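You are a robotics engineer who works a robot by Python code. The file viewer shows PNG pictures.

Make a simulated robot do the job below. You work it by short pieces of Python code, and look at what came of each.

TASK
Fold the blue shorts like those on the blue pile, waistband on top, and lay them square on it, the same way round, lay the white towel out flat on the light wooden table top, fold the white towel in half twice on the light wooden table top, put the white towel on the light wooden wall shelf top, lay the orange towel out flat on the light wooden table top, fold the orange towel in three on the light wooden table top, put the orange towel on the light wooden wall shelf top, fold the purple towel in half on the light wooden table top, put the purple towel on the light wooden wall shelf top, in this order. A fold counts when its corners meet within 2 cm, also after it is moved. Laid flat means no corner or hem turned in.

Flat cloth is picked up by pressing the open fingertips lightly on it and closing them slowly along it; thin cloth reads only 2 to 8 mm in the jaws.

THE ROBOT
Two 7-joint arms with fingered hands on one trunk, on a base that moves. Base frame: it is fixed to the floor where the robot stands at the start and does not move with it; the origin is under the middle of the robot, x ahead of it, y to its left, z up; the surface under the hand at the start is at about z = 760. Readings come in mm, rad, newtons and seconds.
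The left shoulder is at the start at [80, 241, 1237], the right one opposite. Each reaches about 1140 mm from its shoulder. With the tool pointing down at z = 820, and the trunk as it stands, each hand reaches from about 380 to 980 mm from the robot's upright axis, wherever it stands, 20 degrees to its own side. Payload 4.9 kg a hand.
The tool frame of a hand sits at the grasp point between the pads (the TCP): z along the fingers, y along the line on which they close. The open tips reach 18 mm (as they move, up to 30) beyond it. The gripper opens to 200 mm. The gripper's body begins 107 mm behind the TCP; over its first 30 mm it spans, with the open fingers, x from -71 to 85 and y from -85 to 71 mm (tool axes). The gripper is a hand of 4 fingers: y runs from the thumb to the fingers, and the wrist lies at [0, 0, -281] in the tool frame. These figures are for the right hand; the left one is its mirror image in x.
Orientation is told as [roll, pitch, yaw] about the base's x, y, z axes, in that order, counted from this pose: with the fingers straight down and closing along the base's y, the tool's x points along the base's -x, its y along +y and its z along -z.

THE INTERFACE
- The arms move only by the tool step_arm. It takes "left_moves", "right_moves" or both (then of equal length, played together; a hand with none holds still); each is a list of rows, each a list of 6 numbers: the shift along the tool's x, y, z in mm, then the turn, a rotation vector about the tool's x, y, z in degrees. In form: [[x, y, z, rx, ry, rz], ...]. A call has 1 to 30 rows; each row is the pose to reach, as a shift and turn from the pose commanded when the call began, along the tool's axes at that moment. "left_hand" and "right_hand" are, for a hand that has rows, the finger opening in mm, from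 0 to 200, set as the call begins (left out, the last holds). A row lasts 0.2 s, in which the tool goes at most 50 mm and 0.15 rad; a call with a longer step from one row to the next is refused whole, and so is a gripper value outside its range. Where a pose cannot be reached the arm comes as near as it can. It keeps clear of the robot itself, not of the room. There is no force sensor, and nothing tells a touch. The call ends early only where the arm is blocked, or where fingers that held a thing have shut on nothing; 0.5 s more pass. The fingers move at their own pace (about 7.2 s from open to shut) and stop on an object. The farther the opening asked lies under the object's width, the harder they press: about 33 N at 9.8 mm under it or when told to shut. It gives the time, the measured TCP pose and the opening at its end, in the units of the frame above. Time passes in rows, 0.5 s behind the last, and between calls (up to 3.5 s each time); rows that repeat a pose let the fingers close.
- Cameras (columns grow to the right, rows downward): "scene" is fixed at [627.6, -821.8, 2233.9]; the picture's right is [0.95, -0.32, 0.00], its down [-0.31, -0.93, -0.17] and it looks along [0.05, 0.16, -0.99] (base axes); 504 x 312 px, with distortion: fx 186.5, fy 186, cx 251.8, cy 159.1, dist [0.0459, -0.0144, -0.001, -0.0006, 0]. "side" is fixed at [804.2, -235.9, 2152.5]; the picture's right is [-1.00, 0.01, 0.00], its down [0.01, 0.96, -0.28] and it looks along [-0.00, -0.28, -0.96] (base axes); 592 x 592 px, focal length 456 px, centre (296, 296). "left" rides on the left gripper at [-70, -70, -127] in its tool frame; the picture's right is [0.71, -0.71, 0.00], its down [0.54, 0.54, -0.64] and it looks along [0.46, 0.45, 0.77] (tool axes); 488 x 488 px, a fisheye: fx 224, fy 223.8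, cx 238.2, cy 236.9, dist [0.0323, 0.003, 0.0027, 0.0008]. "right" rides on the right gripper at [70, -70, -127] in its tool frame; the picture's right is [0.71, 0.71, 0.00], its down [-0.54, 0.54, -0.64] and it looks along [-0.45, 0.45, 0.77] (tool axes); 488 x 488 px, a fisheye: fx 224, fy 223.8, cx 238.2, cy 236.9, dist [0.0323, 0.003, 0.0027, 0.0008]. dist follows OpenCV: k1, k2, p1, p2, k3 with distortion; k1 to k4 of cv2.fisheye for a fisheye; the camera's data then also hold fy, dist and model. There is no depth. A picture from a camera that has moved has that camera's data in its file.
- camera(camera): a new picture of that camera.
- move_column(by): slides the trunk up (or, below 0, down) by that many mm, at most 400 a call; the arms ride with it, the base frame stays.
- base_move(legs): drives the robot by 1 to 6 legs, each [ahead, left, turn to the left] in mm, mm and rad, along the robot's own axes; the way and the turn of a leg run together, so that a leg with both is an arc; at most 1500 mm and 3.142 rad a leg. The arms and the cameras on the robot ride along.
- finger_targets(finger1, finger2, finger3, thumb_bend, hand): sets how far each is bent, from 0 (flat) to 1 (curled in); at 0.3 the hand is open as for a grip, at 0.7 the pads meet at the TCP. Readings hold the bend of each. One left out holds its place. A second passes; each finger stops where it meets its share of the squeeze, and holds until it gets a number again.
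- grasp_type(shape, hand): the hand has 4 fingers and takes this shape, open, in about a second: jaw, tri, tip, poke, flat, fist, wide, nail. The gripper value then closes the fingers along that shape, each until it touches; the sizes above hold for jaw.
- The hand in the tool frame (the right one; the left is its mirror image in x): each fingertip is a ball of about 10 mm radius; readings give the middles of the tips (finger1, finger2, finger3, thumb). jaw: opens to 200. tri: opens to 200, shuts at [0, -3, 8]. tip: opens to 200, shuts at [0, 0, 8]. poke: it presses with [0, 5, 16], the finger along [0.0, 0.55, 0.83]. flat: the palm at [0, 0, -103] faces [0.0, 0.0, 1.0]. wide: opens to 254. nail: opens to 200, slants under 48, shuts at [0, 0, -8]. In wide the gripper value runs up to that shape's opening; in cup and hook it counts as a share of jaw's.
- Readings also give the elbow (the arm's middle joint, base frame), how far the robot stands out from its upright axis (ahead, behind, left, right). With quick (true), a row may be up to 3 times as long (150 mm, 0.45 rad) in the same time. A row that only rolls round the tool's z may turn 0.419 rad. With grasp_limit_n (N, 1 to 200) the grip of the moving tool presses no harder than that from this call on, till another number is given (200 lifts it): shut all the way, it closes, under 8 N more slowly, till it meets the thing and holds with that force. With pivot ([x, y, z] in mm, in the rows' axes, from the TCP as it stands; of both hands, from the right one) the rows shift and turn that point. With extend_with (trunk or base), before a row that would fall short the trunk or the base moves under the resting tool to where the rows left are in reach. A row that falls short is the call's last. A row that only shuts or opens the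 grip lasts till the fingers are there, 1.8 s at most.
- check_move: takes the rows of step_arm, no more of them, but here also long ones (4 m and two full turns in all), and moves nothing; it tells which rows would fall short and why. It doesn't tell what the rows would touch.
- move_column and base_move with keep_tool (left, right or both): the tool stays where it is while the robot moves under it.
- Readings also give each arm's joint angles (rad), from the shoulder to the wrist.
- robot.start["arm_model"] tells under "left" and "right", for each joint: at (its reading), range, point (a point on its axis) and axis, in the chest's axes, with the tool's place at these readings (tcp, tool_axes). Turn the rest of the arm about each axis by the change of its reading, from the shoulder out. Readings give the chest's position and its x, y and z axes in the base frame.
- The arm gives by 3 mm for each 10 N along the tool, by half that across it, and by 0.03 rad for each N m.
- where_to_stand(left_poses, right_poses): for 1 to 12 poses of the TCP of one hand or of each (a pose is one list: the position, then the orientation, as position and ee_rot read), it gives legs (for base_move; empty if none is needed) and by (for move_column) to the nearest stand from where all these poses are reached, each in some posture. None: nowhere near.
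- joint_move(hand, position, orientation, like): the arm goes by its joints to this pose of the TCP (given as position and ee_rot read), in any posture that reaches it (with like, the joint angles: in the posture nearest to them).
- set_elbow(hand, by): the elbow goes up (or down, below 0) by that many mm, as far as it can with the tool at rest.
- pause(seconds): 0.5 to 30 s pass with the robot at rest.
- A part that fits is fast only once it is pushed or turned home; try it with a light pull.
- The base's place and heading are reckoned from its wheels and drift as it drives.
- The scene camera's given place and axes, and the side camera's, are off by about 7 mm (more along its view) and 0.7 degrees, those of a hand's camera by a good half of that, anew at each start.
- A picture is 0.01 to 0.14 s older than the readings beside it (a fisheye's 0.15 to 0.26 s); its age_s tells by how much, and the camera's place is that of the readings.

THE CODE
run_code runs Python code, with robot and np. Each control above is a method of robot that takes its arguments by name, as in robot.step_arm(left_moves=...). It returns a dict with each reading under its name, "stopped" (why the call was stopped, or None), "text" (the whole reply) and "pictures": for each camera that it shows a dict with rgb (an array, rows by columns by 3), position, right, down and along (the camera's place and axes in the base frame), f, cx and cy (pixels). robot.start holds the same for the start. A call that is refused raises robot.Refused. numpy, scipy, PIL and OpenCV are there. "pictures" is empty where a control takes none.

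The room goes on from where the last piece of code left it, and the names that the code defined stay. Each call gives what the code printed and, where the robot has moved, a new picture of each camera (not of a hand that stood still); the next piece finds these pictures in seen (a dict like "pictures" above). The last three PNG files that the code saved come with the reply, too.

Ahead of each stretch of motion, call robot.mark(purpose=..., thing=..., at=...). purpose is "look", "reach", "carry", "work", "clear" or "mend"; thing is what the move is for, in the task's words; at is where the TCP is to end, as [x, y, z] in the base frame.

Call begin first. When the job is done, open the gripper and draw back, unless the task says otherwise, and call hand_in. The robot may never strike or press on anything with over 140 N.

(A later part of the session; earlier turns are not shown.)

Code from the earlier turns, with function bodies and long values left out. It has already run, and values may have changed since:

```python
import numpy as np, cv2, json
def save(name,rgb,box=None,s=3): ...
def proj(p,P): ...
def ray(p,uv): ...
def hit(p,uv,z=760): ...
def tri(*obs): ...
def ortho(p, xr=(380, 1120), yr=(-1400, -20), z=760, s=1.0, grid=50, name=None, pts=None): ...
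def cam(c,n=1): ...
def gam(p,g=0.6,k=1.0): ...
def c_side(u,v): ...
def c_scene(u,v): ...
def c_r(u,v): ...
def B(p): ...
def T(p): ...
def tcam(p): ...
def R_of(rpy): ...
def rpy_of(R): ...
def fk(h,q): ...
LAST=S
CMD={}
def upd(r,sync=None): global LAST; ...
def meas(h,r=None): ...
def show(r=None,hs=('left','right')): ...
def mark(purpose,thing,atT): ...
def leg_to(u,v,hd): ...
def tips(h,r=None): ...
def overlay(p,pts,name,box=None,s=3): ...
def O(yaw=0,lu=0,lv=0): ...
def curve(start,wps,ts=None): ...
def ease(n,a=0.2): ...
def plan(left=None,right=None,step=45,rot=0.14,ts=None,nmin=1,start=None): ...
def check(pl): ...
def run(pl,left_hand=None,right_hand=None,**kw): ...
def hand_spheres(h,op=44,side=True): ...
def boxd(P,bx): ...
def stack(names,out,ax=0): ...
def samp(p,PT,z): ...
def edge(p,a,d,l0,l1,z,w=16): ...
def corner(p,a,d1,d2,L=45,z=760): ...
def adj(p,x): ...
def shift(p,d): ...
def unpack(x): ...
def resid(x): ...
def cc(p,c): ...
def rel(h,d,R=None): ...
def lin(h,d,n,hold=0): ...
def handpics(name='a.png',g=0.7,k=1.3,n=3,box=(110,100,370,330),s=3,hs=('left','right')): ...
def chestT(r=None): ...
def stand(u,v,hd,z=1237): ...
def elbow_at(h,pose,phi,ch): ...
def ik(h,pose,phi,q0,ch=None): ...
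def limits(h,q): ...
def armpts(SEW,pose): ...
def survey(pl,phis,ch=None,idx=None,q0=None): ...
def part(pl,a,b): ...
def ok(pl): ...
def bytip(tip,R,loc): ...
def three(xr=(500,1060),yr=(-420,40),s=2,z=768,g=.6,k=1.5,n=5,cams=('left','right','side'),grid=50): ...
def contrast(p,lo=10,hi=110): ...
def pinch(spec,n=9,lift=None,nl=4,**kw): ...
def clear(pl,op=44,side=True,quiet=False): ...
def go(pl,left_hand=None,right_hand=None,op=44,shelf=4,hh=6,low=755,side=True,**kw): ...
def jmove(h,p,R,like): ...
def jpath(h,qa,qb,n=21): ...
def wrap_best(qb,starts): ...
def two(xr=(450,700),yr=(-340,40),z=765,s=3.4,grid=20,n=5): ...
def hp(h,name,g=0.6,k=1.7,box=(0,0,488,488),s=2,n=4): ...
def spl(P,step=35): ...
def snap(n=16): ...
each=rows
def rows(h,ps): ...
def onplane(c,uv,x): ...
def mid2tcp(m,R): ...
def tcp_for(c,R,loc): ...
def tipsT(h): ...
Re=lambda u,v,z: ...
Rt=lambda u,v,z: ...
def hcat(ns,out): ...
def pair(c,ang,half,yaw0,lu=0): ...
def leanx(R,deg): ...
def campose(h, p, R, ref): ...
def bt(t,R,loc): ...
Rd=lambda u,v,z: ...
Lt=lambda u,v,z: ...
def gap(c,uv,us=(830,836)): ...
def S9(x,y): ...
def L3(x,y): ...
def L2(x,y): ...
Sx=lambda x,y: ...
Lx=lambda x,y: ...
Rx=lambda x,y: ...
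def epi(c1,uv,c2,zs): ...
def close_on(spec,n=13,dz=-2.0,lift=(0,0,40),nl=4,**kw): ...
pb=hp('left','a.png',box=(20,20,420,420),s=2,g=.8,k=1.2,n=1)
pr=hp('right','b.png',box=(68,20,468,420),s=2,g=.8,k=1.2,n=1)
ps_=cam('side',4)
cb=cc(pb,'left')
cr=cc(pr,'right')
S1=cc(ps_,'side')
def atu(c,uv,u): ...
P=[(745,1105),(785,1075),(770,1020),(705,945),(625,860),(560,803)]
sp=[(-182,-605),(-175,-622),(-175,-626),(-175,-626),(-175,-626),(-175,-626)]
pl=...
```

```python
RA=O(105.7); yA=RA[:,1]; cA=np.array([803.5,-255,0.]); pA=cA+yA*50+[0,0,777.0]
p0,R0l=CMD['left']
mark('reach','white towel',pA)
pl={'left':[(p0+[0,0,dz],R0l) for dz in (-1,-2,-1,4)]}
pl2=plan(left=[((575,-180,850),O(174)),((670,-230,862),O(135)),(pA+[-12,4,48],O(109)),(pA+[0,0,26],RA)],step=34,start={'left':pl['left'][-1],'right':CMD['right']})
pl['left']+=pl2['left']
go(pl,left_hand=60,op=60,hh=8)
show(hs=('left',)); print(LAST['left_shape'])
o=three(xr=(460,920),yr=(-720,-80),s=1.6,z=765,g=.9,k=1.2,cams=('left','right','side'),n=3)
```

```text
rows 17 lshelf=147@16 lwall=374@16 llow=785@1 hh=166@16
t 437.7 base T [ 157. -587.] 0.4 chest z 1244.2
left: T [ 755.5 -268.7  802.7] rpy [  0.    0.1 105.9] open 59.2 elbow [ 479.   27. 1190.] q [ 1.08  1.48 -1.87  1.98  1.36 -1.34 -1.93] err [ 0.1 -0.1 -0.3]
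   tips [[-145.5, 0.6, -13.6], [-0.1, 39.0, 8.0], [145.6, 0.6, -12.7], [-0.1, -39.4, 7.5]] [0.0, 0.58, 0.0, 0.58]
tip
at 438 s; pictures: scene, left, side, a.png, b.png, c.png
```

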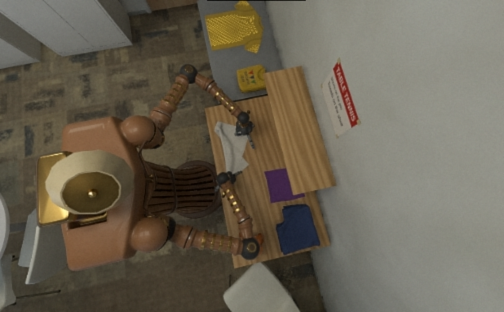

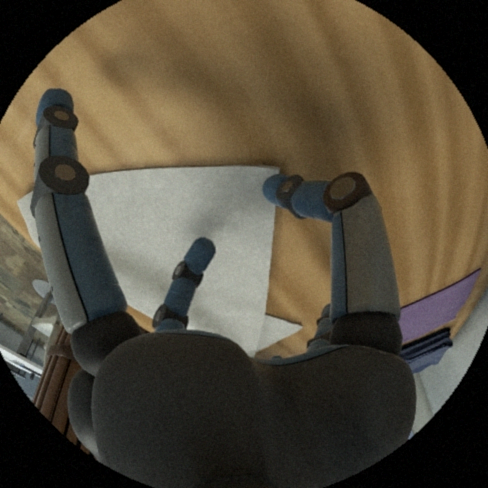

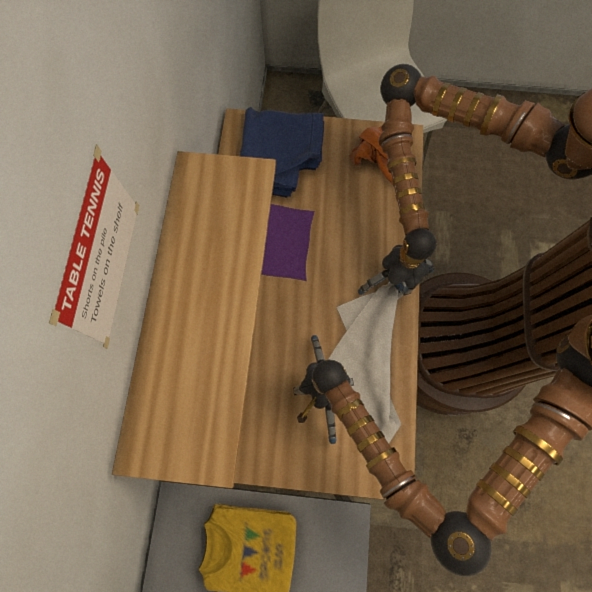

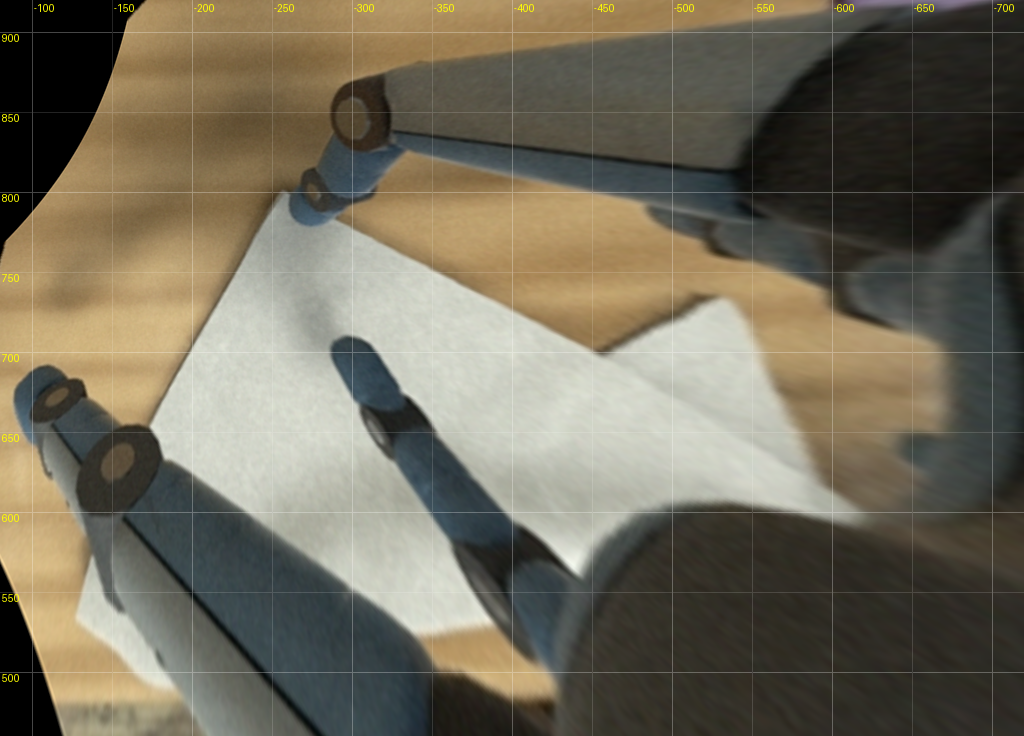

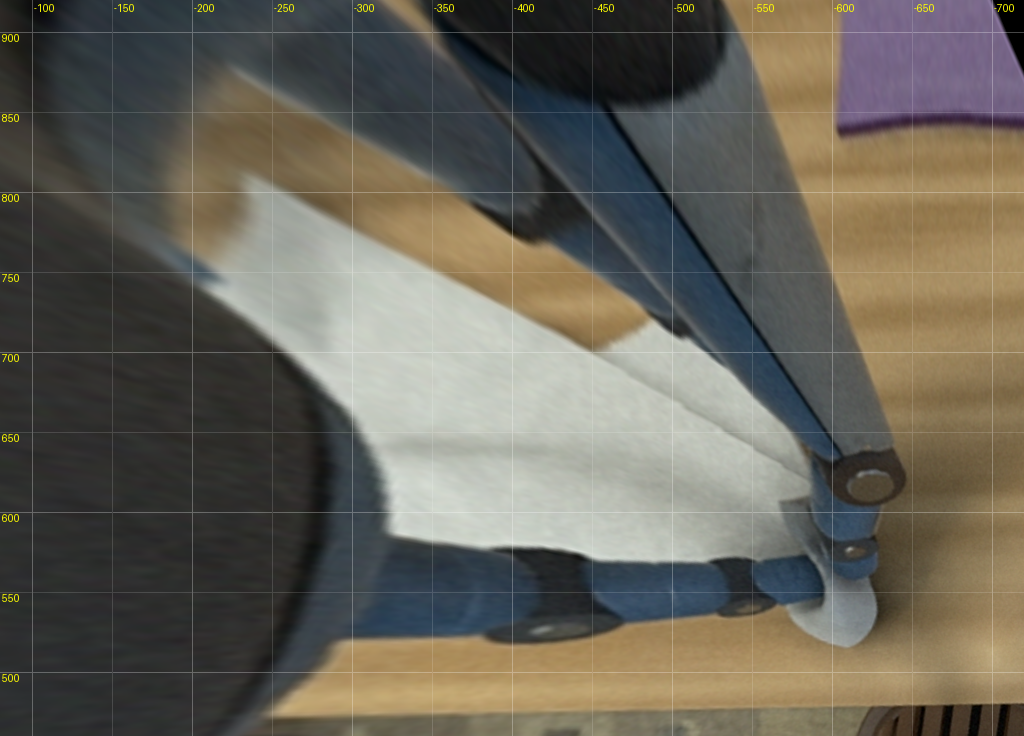

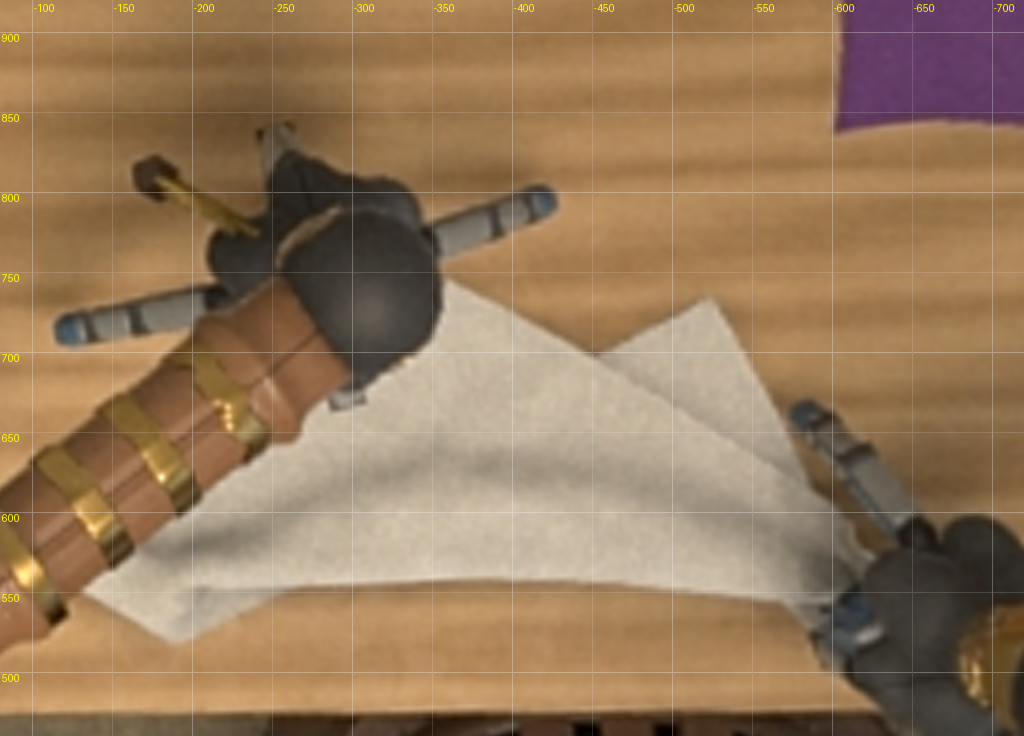

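```python
pA2=pA+yA*1.5; pR,RR=CMD['right']
mark('reach','white towel',pA2)
go({'left':[(pA2+[0,0,z],RA) for z in (17,9,3.5,0)],'right':[(pR+np.array([10,18,2.])*s,O(25+3*s)) for s in (.2,.5,.8,1)]},op=60,hh=8)
show(hs=('left',))
close_on({'left':(0.5,0,0)},n=12,lift=(-2,-2,30),nl=3)
show(hs=('left',))
pb=hp('left','a.png',box=(150,130,330,300),s=5,g=.8,k=1.2,n=2)
```

```text
rows 4 lshelf=149@0 lwall=376@3 llow=759@3 rshelf=332@3 rwall=491@3 rlow=785@0 hh=143@3
t 438.9 base T [ 157. -587.] 0.4 chest z 1244.4
left: T [ 754.2 -269.   780.9] rpy [ -0.1   0.1 105.5] open 61.4 elbow [ 478.   24. 1176.] q [ 1.08  1.44 -1.9   1.96  1.32 -1.32 -1.94] err [ 0.3 -0.1  3.9]
   tips [[-145.5, 0.6, -13.6], [-0.1, 39.0, 8.0], [145.6, 0.6, -12.7], [-0.1, -39.4, 7.5]] [0.0, 0.58, 0.0, 0.58]
t 445.1 base T [ 157. -587.] 0.4 chest z 1245.0
left: T [ 752.4 -271.5  805.5] rpy [ -0.1   0.1 105.5] open 0.0 elbow [ 479.   27. 1193.] q [ 1.08  1.48 -1.87  1.99  1.36 -1.34 -1.93] err [-0.1 -0.6  0.7]
   tips [[-116.5, -0.1, 6.4], [0.8, 11.9, 7.8], [115.5, 0.2, 6.5], [-0.8, -0.9, 7.9]] [0.26, 0.69, 0.27, 0.7]
at 445 s; pictures: scene, right, left, side, a.png
```

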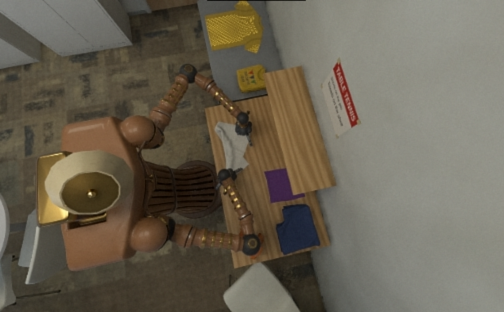

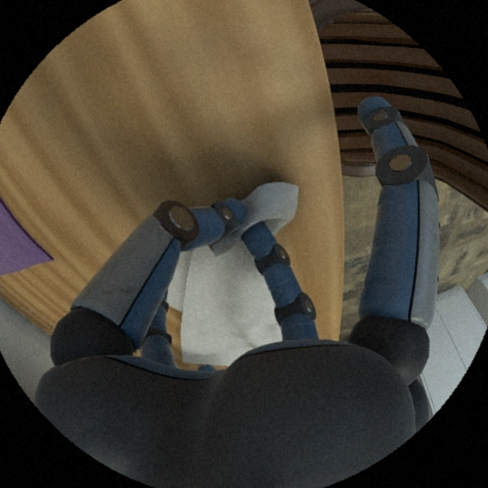

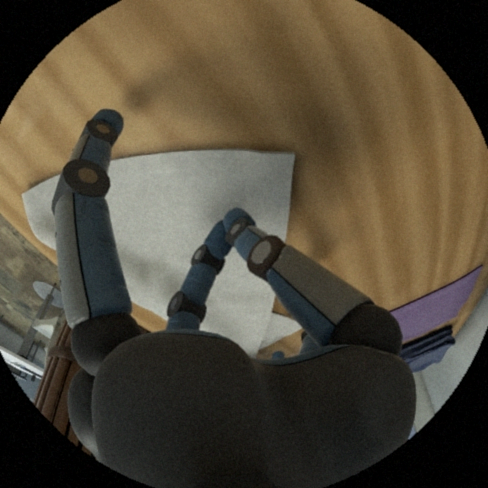

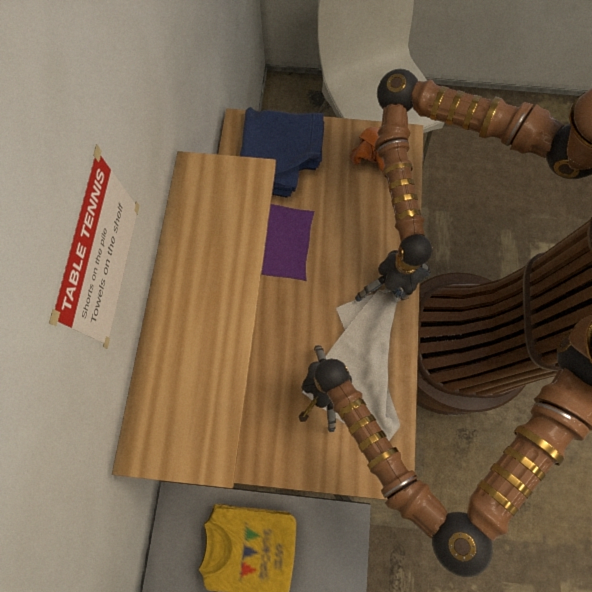

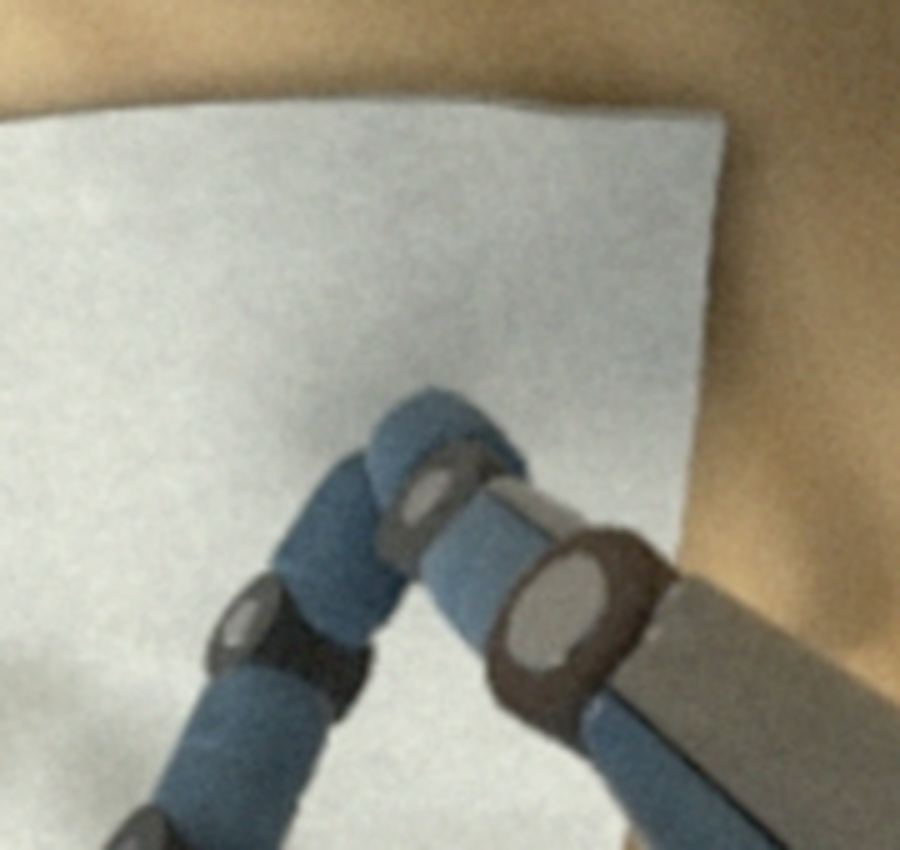

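```python
pb=cam('left',8); cb=cc(pb,'left')
for z in (763,767,772): print(hit(cb,(150+725/5,130+120/5),z))
S1=snap(8); ortho(gam(S1,.9,1.2),xr=(460,920),yr=(-720,-80),s=1.6,z=765,name='c.png')
ortho(gam(cb,.9,1.2),xr=(660,860),yr=(-380,-160),s=4,z=765,grid=20,name='a.png')
print(LAST['left_fingertips'],LAST['left_bend'],LAST['left_shape'])
```

```text
[ 814.44932247 -257.5711302   763.        ]
[ 814.16411146 -255.84485241  767.        ]
[ 813.80759769 -253.68700518  772.        ]
[[-116.5, -0.1, 6.4], [0.8, 11.9, 7.8], [115.5, 0.2, 6.5], [-0.8, -0.9, 7.9]] [0.26, 0.69, 0.27, 0.7] tip
at 445 s; pictures: c.png, a.png
```

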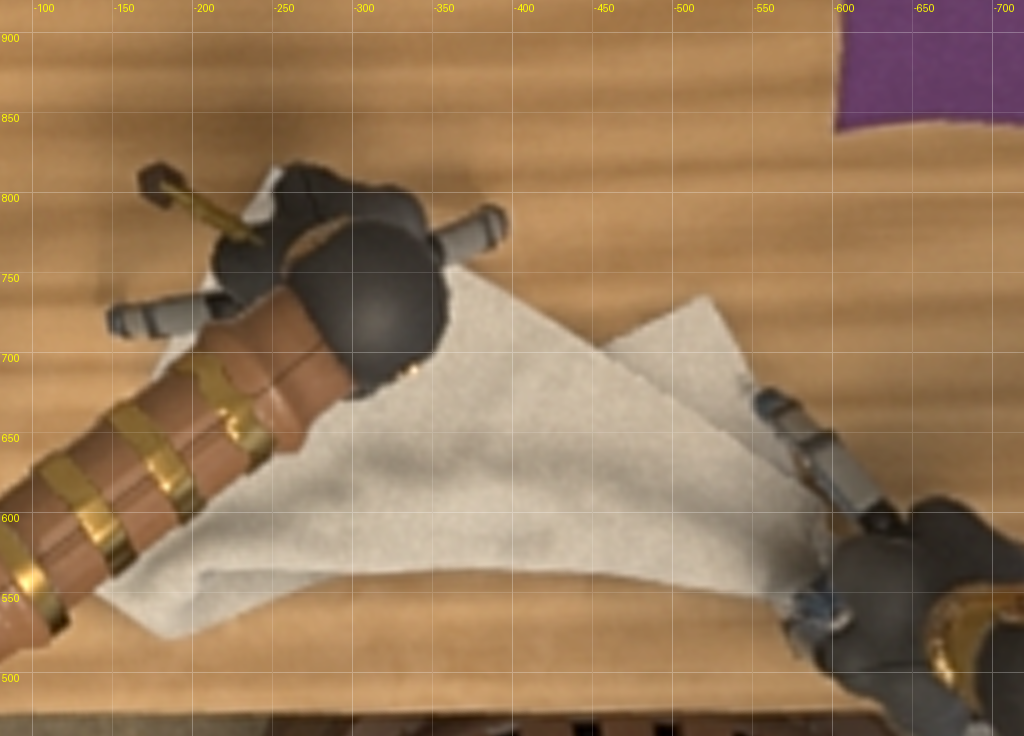

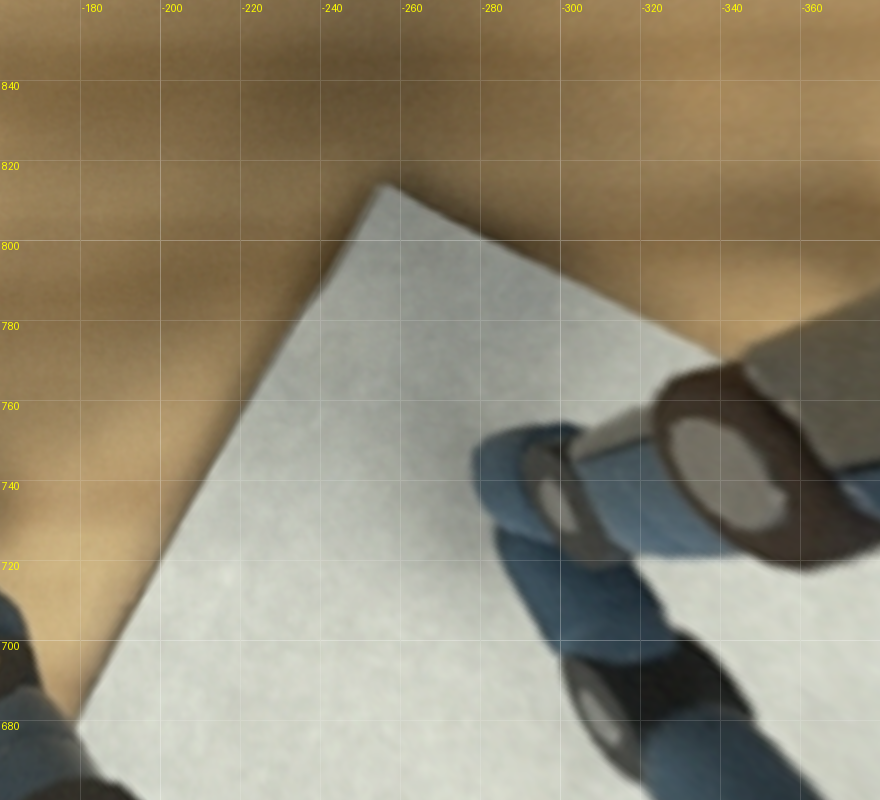

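```python
def thumbdown(R,deg):
    R2=leanx(R,deg)
    return R2 if (R2@np.array([0,-30,8.]))[2]<(R2@np.array([0,30,8.]))[2] else leanx(R,-deg)
RA=thumbdown(O(107),2.3); yA=O(107)[:,1]; cA=np.array([814.3,-256.3,0.]); pA=cA+yA*25+[0,0,775.6]
mark('mend','white towel',pA)
p0=CMD['left'][0]
pl=each('left',[p0+(pA-p0)*np.array([s,s,0])+[0,0,dz] for s,dz in zip((.1,.25,.42,.6,.76,.9,.97,1,1,1,1),(0,0,0,-1,-2,-4,-7,-12,-19,-25,-29.2))],RA)
print(pl['left'][-1][0],pA)
go(pl,left_hand=56,op=56,hh=8)
show(hs=('left',))
pb=hp('left','a.png',box=(150,130,330,300),s=5,g=.8,k=1.2,n=2)
close_on({'left':yA*22},n=12,dz=-1.5,lift=(-2,-2,30),nl=3)
show(hs=('left',))
pb=hp('left','b.png',box=(150,130,330,300),s=5,g=.8,k=1.2,n=2)
```

```text
[ 790.3923811  -263.60929262  775.58      ] [ 790.3923811  -263.60929262  775.6       ]
rows 11 lshelf=102@7 lwall=334@7 llow=756@10 hh=144@0
t 447.8 base T [ 157. -587.] 0.4 chest z 1245.1
left: T [ 790.9 -263.8  780.1] rpy [  2.   -0.2 107. ] open 57.6 elbow [ 503.    7. 1175.] q [ 1.01  1.44 -1.87  1.82  1.39 -1.33 -2.01] err [ 0.5 -0.2  4.5]
   tips [[-144.4, -0.4, -10.5], [-0.5, 38.2, 7.7], [138.2, 0.6, -7.1], [0.4, -36.8, 7.2]] [0.0, 0.59, 0.0, 0.58]
t 451.3 base T [ 157. -587.] 0.4 chest z 1244.5
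left: T [ 767.8 -272.2  804.1] rpy [  2.2  -0.3 107. ] open 5.8 elbow [ 493.   16. 1190.] q [ 1.04  1.47 -1.85  1.92  1.41 -1.36 -1.95] err [ 0.5 -0.2  0.2]
   tips [[-122.8, -0.1, 3.2], [-0.5, 11.5, 6.8], [123.1, -0.3, 4.7], [-0.1, -10.5, 6.9]] [0.21, 0.7, 0.19, 0.69]
at 451 s; pictures: scene, left, side, a.png, b.png
```

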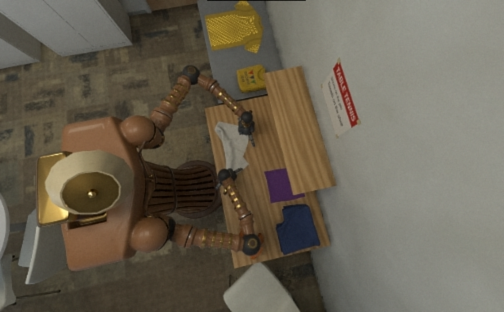

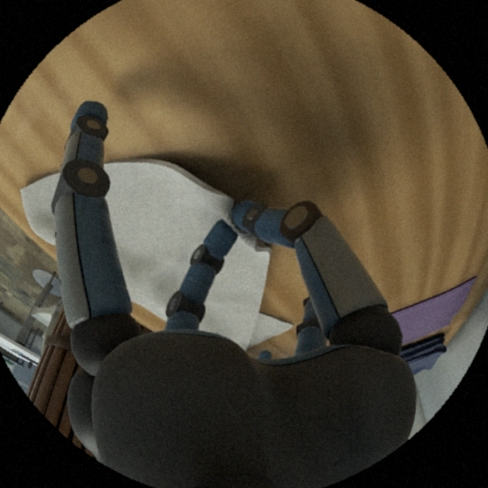

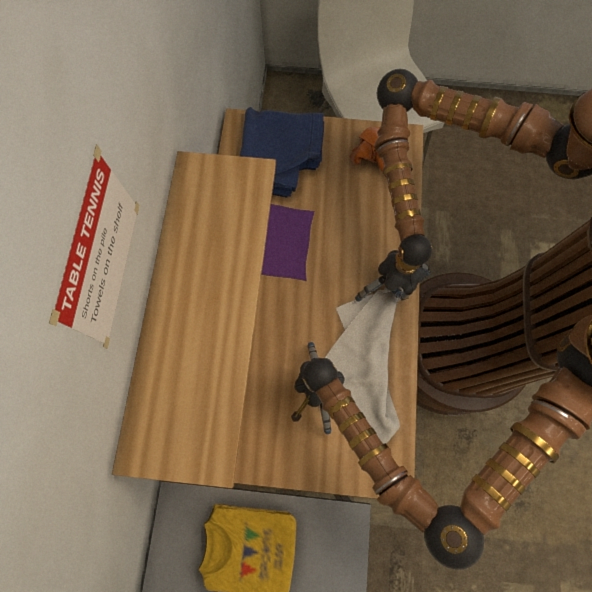

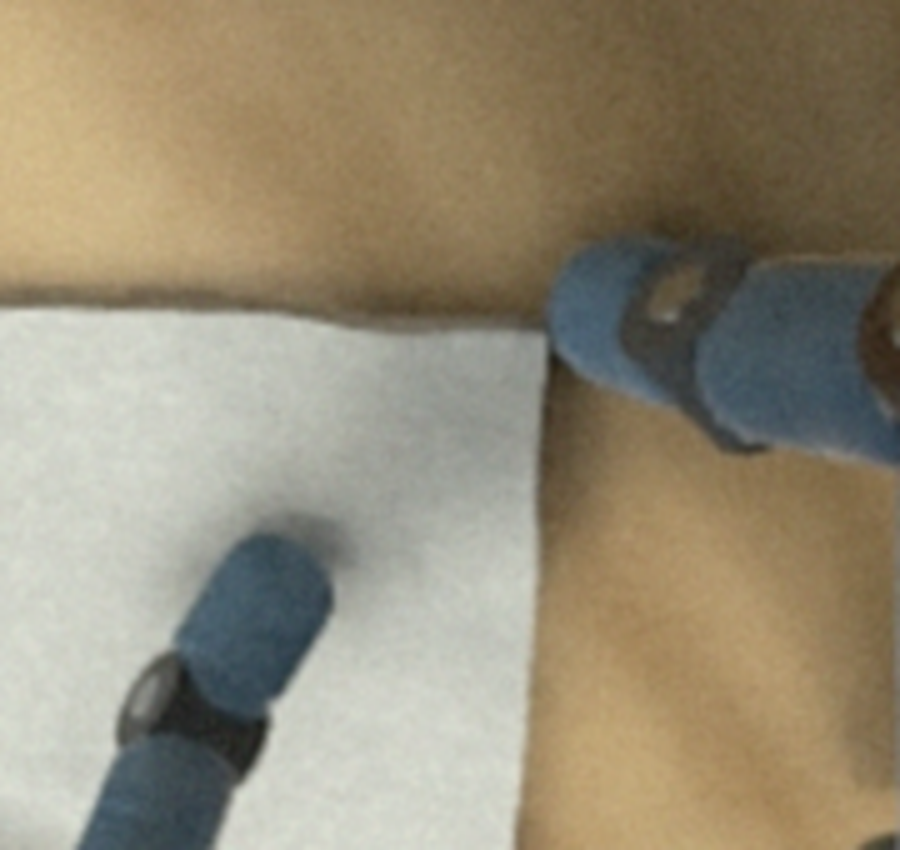

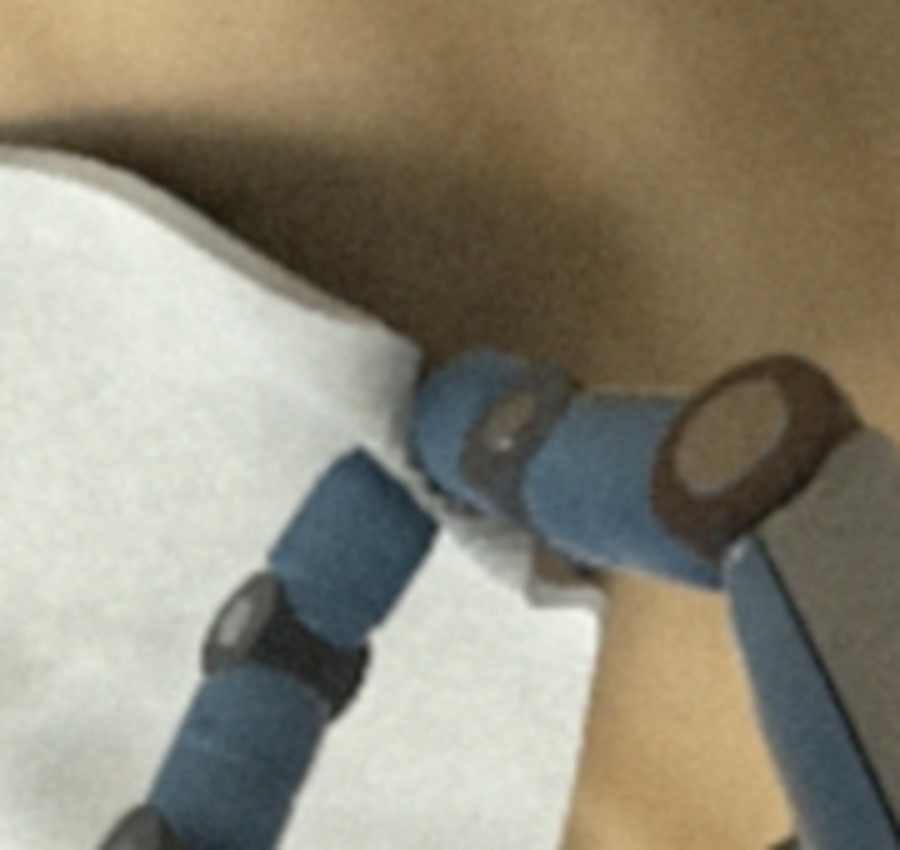

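```python
mark('work','white towel',(545,-520,1085))
def twohand(c,ang,half,yl,yr,lu=0):
    a=np.radians(ang); d=np.array([-np.sin(a),np.cos(a),0])*half; c=np.array(c,float)
    return (c+d,O(yl+ang,lu)),(c-d,O(yr+ang,lu))
W=[twohand((655,-420,890),-24,195,135,56),twohand((600,-360,1010),-10,196,135,48),twohand((545,-322,1085),0,197,135,42)]
pl=plan(left=[w[0] for w in W],right=[w[1] for w in W],step=32)
go(pl,op=14,hh=8)
show(hs=('left','right'))
pb=hp('left','a.png',box=(20,20,420,420),s=2,g=.8,k=1.2,n=1)
pr=hp('right','b.png',box=(68,20,468,420),s=2,g=.8,k=1.2,n=1)
ps_=cam('side',2); save('c.png',gam(ps_,.9,1.2)['rgb'],(320,250,490,480),4)
```

```text
rows 15 lshelf=128@0 lwall=361@0 llow=795@0 rshelf=263@9 rwall=489@2 rlow=795@0 hh=149@1
t 455.6 base T [ 157. -587.] 0.4 chest z 1245.5
left: T [ 545.5 -125.8 1084.8] rpy [ -0.1  -0.3 135.1] open 5.8 elbow [ 186.   83. 1357.] q [ 1.78  1.8  -1.33  2.39  1.9  -1.57 -1.72] err [ 0.5 -0.8 -0.2]
   tips [[-115.4, -0.1, 6.0], [-1.4, 11.0, 5.9], [124.0, 0.6, 4.0], [-0.1, -10.5, 6.9]] [0.26, 0.7, 0.19, 0.69]
right: T [ 544.5 -520.4 1084.4] rpy [-0.  -0.2 41.8] open 3.2 elbow [ 670. -917. 1347.] q [ 0.3   1.78 -1.37  2.26 -1.29  1.59  2.83] err [-0.5 -1.4 -0.6]
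   tips [[115.9, -0.3, 7.1], [-0.5, 15.0, 7.1], [-115.3, 0.0, 5.9], [0.2, -5.9, 6.9]] [0.26, 0.68, 0.26, 0.7]
at 457 s; pictures: scene, right, left, side, a.png, b.png, c.png
```

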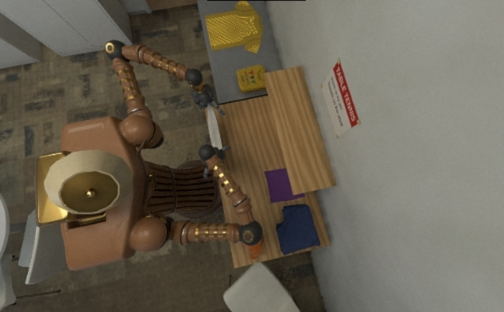

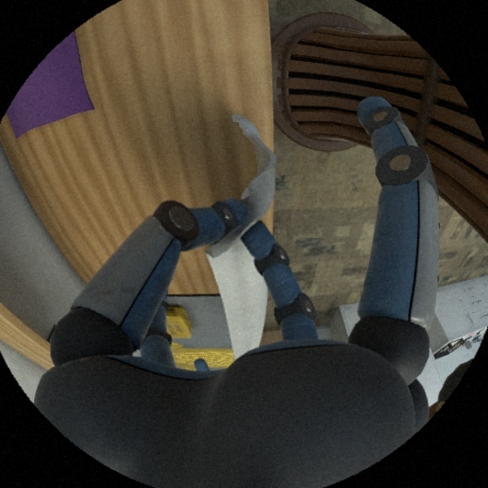

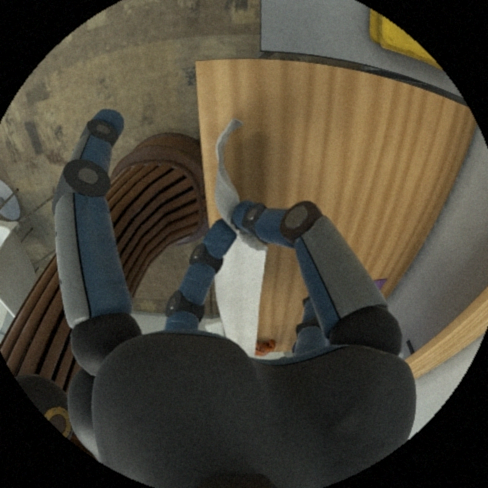

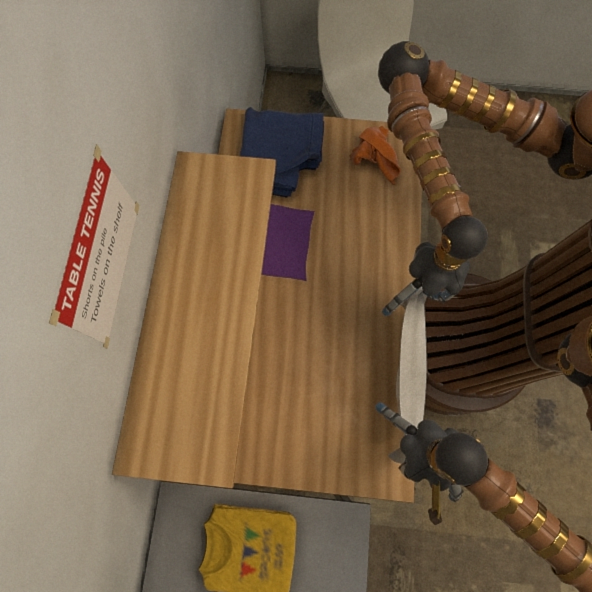

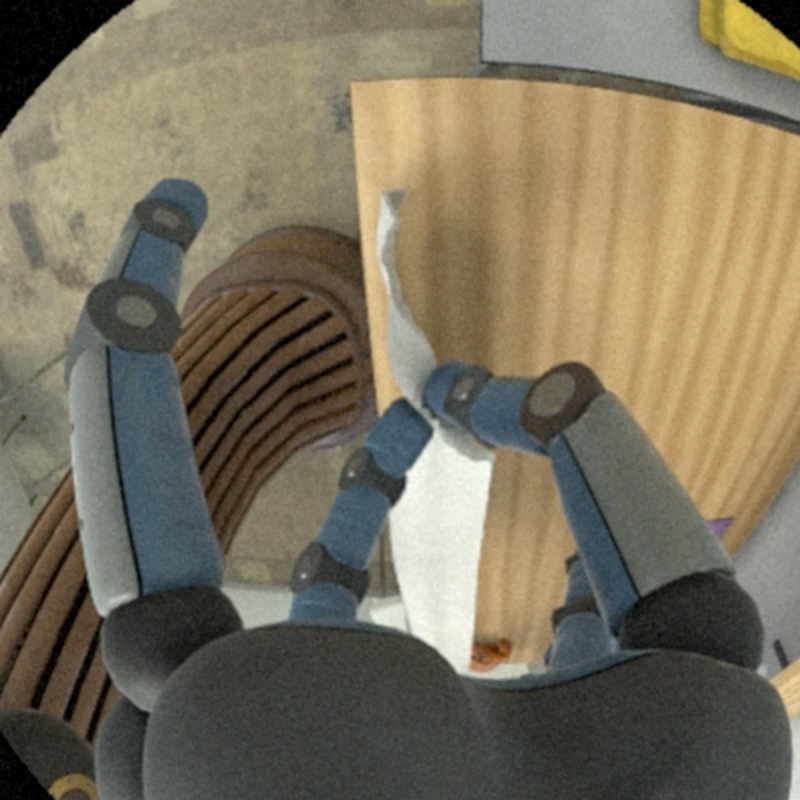

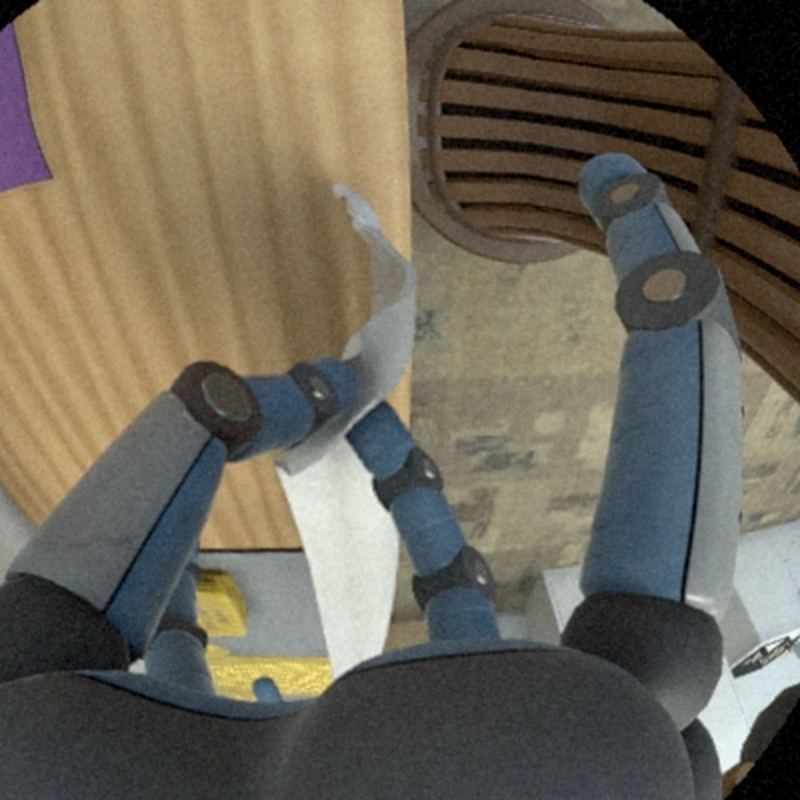

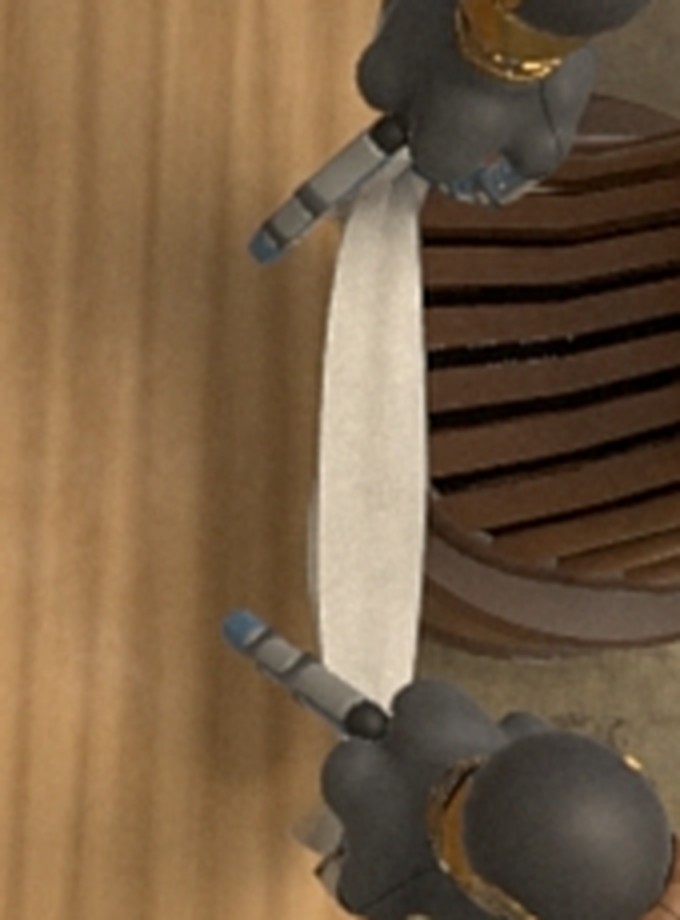

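```python
def laypath(P,v,half,yl,yr,step=30):
    W=[((np.array([u,v+half,z]),O(yl,lu)),(np.array([u,v-half,z]),O(yr,lu))) for u,z,lu in P]
    return plan(left=[w[0] for w in W],right=[w[1] for w in W],step=step)
P=[(450,1075,-10),(422,1030,-14),(430,985,-12),(500,960,-6),(620,915,0),(740,850,0),(812,812,0)]
pl=laypath(P,-322,199,135,46)
clear(pl,14); print(ok(pl))
```

```text
rows 29 lshelf=90@28 lwall=275@28 llow=794@28 rshelf=90@28 rwall=277@28 rlow=794@28 hh=170@28
left hand would fall short: row 10 (row 10: joint 1, 4, 6 at its end (1 is at the shoulder); short by 12.0 mm and 0.017 rad; another posture of the arm reaches the last pose; with extend_with the robot looks for a place from which the rows are in reach)
left fingertips at the last pose, as now bent (base frame): [[722.0, -119.0, 807.0], [785.0, -215.0, 806.0], [872.0, -305.0, 808.0], [802.0, -202.0, 805.0]]
right fingertips at the last pose, as now bent (base frame): [[663.0, -679.0, 805.0], [743.0, -592.0, 805.0], [841.0, -530.0, 806.0], [756.0, -609.0, 805.0]]
False
at 460 s; pictures: scene, side
```

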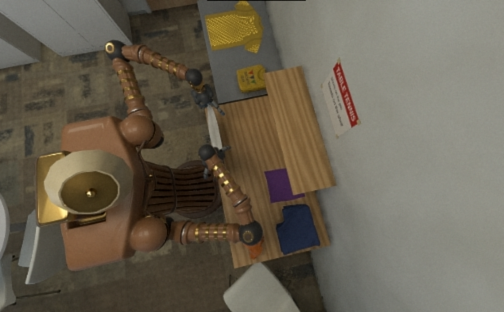

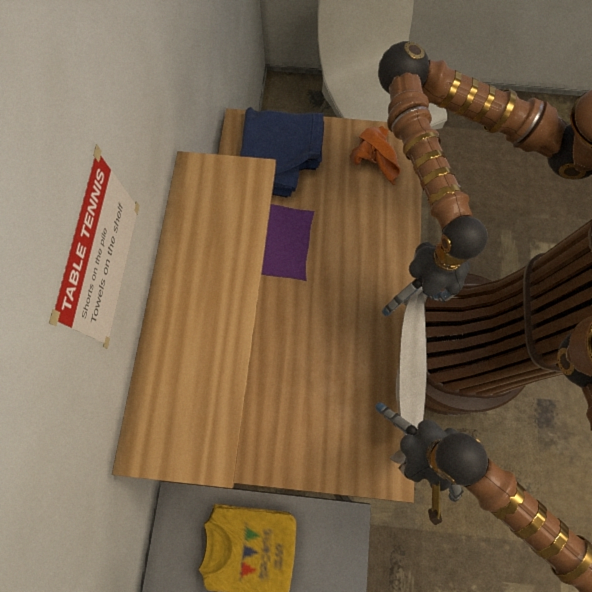

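```python
import io,contextlib
def okq(pl):
    with contextlib.redirect_stdout(io.StringIO()): return ok(pl)
for u0,lu in ((430,-6),(430,0),(445,-8),(445,0),(460,-5)):
    P=[(u0+25,1075,lu*.7),(u0,1030,lu),(u0+8,988,lu),(510,960,lu*.5),(620,915,0),(740,850,0),(812,812,0)]
    print(u0,lu,okq(laypath(P,-326,199,135,46)))
```

```text
430 -6 False
430 0 False
445 -8 True
445 0 False
460 -5 True
at 460 s; pictures: scene, side
```

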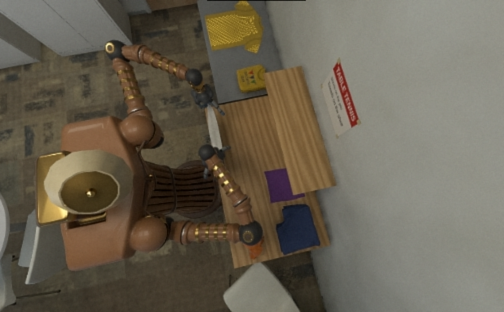

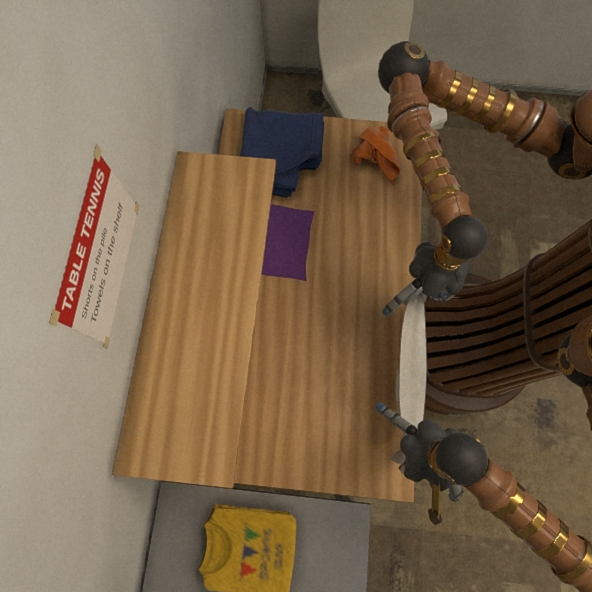

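```python
cb=cc(pb,'left'); cr=cc(pr,'right')
print([hit(cb,(20+402/2,20+192/2),z).round() for z in (800,820)],[hit(cr,(68+337/2,20+186/2),z).round() for z in (800,820)])
u0,lu=443,-9
P=[(u0+25,1078,lu*.7),(u0,1035,lu),(u0+6,990,lu),(515,962,lu*.5),(620,918,0),(740,852,0),(812,815,0)]
mark('work','white towel',(812,-525,815))
go(laypath(P,-326,199,135,46),op=14)
show(hs=('left','right'))
o=three(xr=(460,920),yr=(-660,-20),s=1.6,z=765,g=.9,k=1.2,cams=('left','right','side'),n=3)
```

```text
[array([516., -92., 800.]), array([517., -89., 820.])] [array([ 545., -549.,  800.]), array([ 544., -553.,  820.])]
rows 27 lshelf=90@26 lwall=275@26 llow=797@26 rshelf=90@26 rwall=277@26 rlow=797@26 hh=170@26
t 466.5 base T [ 157. -587.] 0.4 chest z 1244.6
left: T [ 812.  -127.3  815.4] rpy [ -0.2  -0.1 134.9] open 5.8 elbow [ 429.   40. 1125.] q [ 1.2   1.31 -1.64  1.72  1.29 -1.54 -1.84] err [ 0.  -0.3  0.4]
   tips [[-115.4, -0.1, 6.0], [-1.4, 11.0, 5.9], [124.0, 0.6, 4.0], [-0.1, -10.5, 6.9]] [0.26, 0.7, 0.19, 0.69]
right: T [ 812.1 -525.1  814.8] rpy [ 0.1 -0.2 46.1] open 3.2 elbow [ 680. -911. 1197.] q [ 0.28  1.49 -1.81  1.61 -1.67  1.33  2.12] err [ 0.1 -0.1 -0.2]
   tips [[115.9, -0.3, 7.1], [-0.5, 15.0, 7.1], [-115.3, 0.0, 5.9], [0.2, -5.9, 6.9]] [0.26, 0.68, 0.26, 0.7]
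at 469 s; pictures: scene, right, left, side, a.png, b.png, c.png
```

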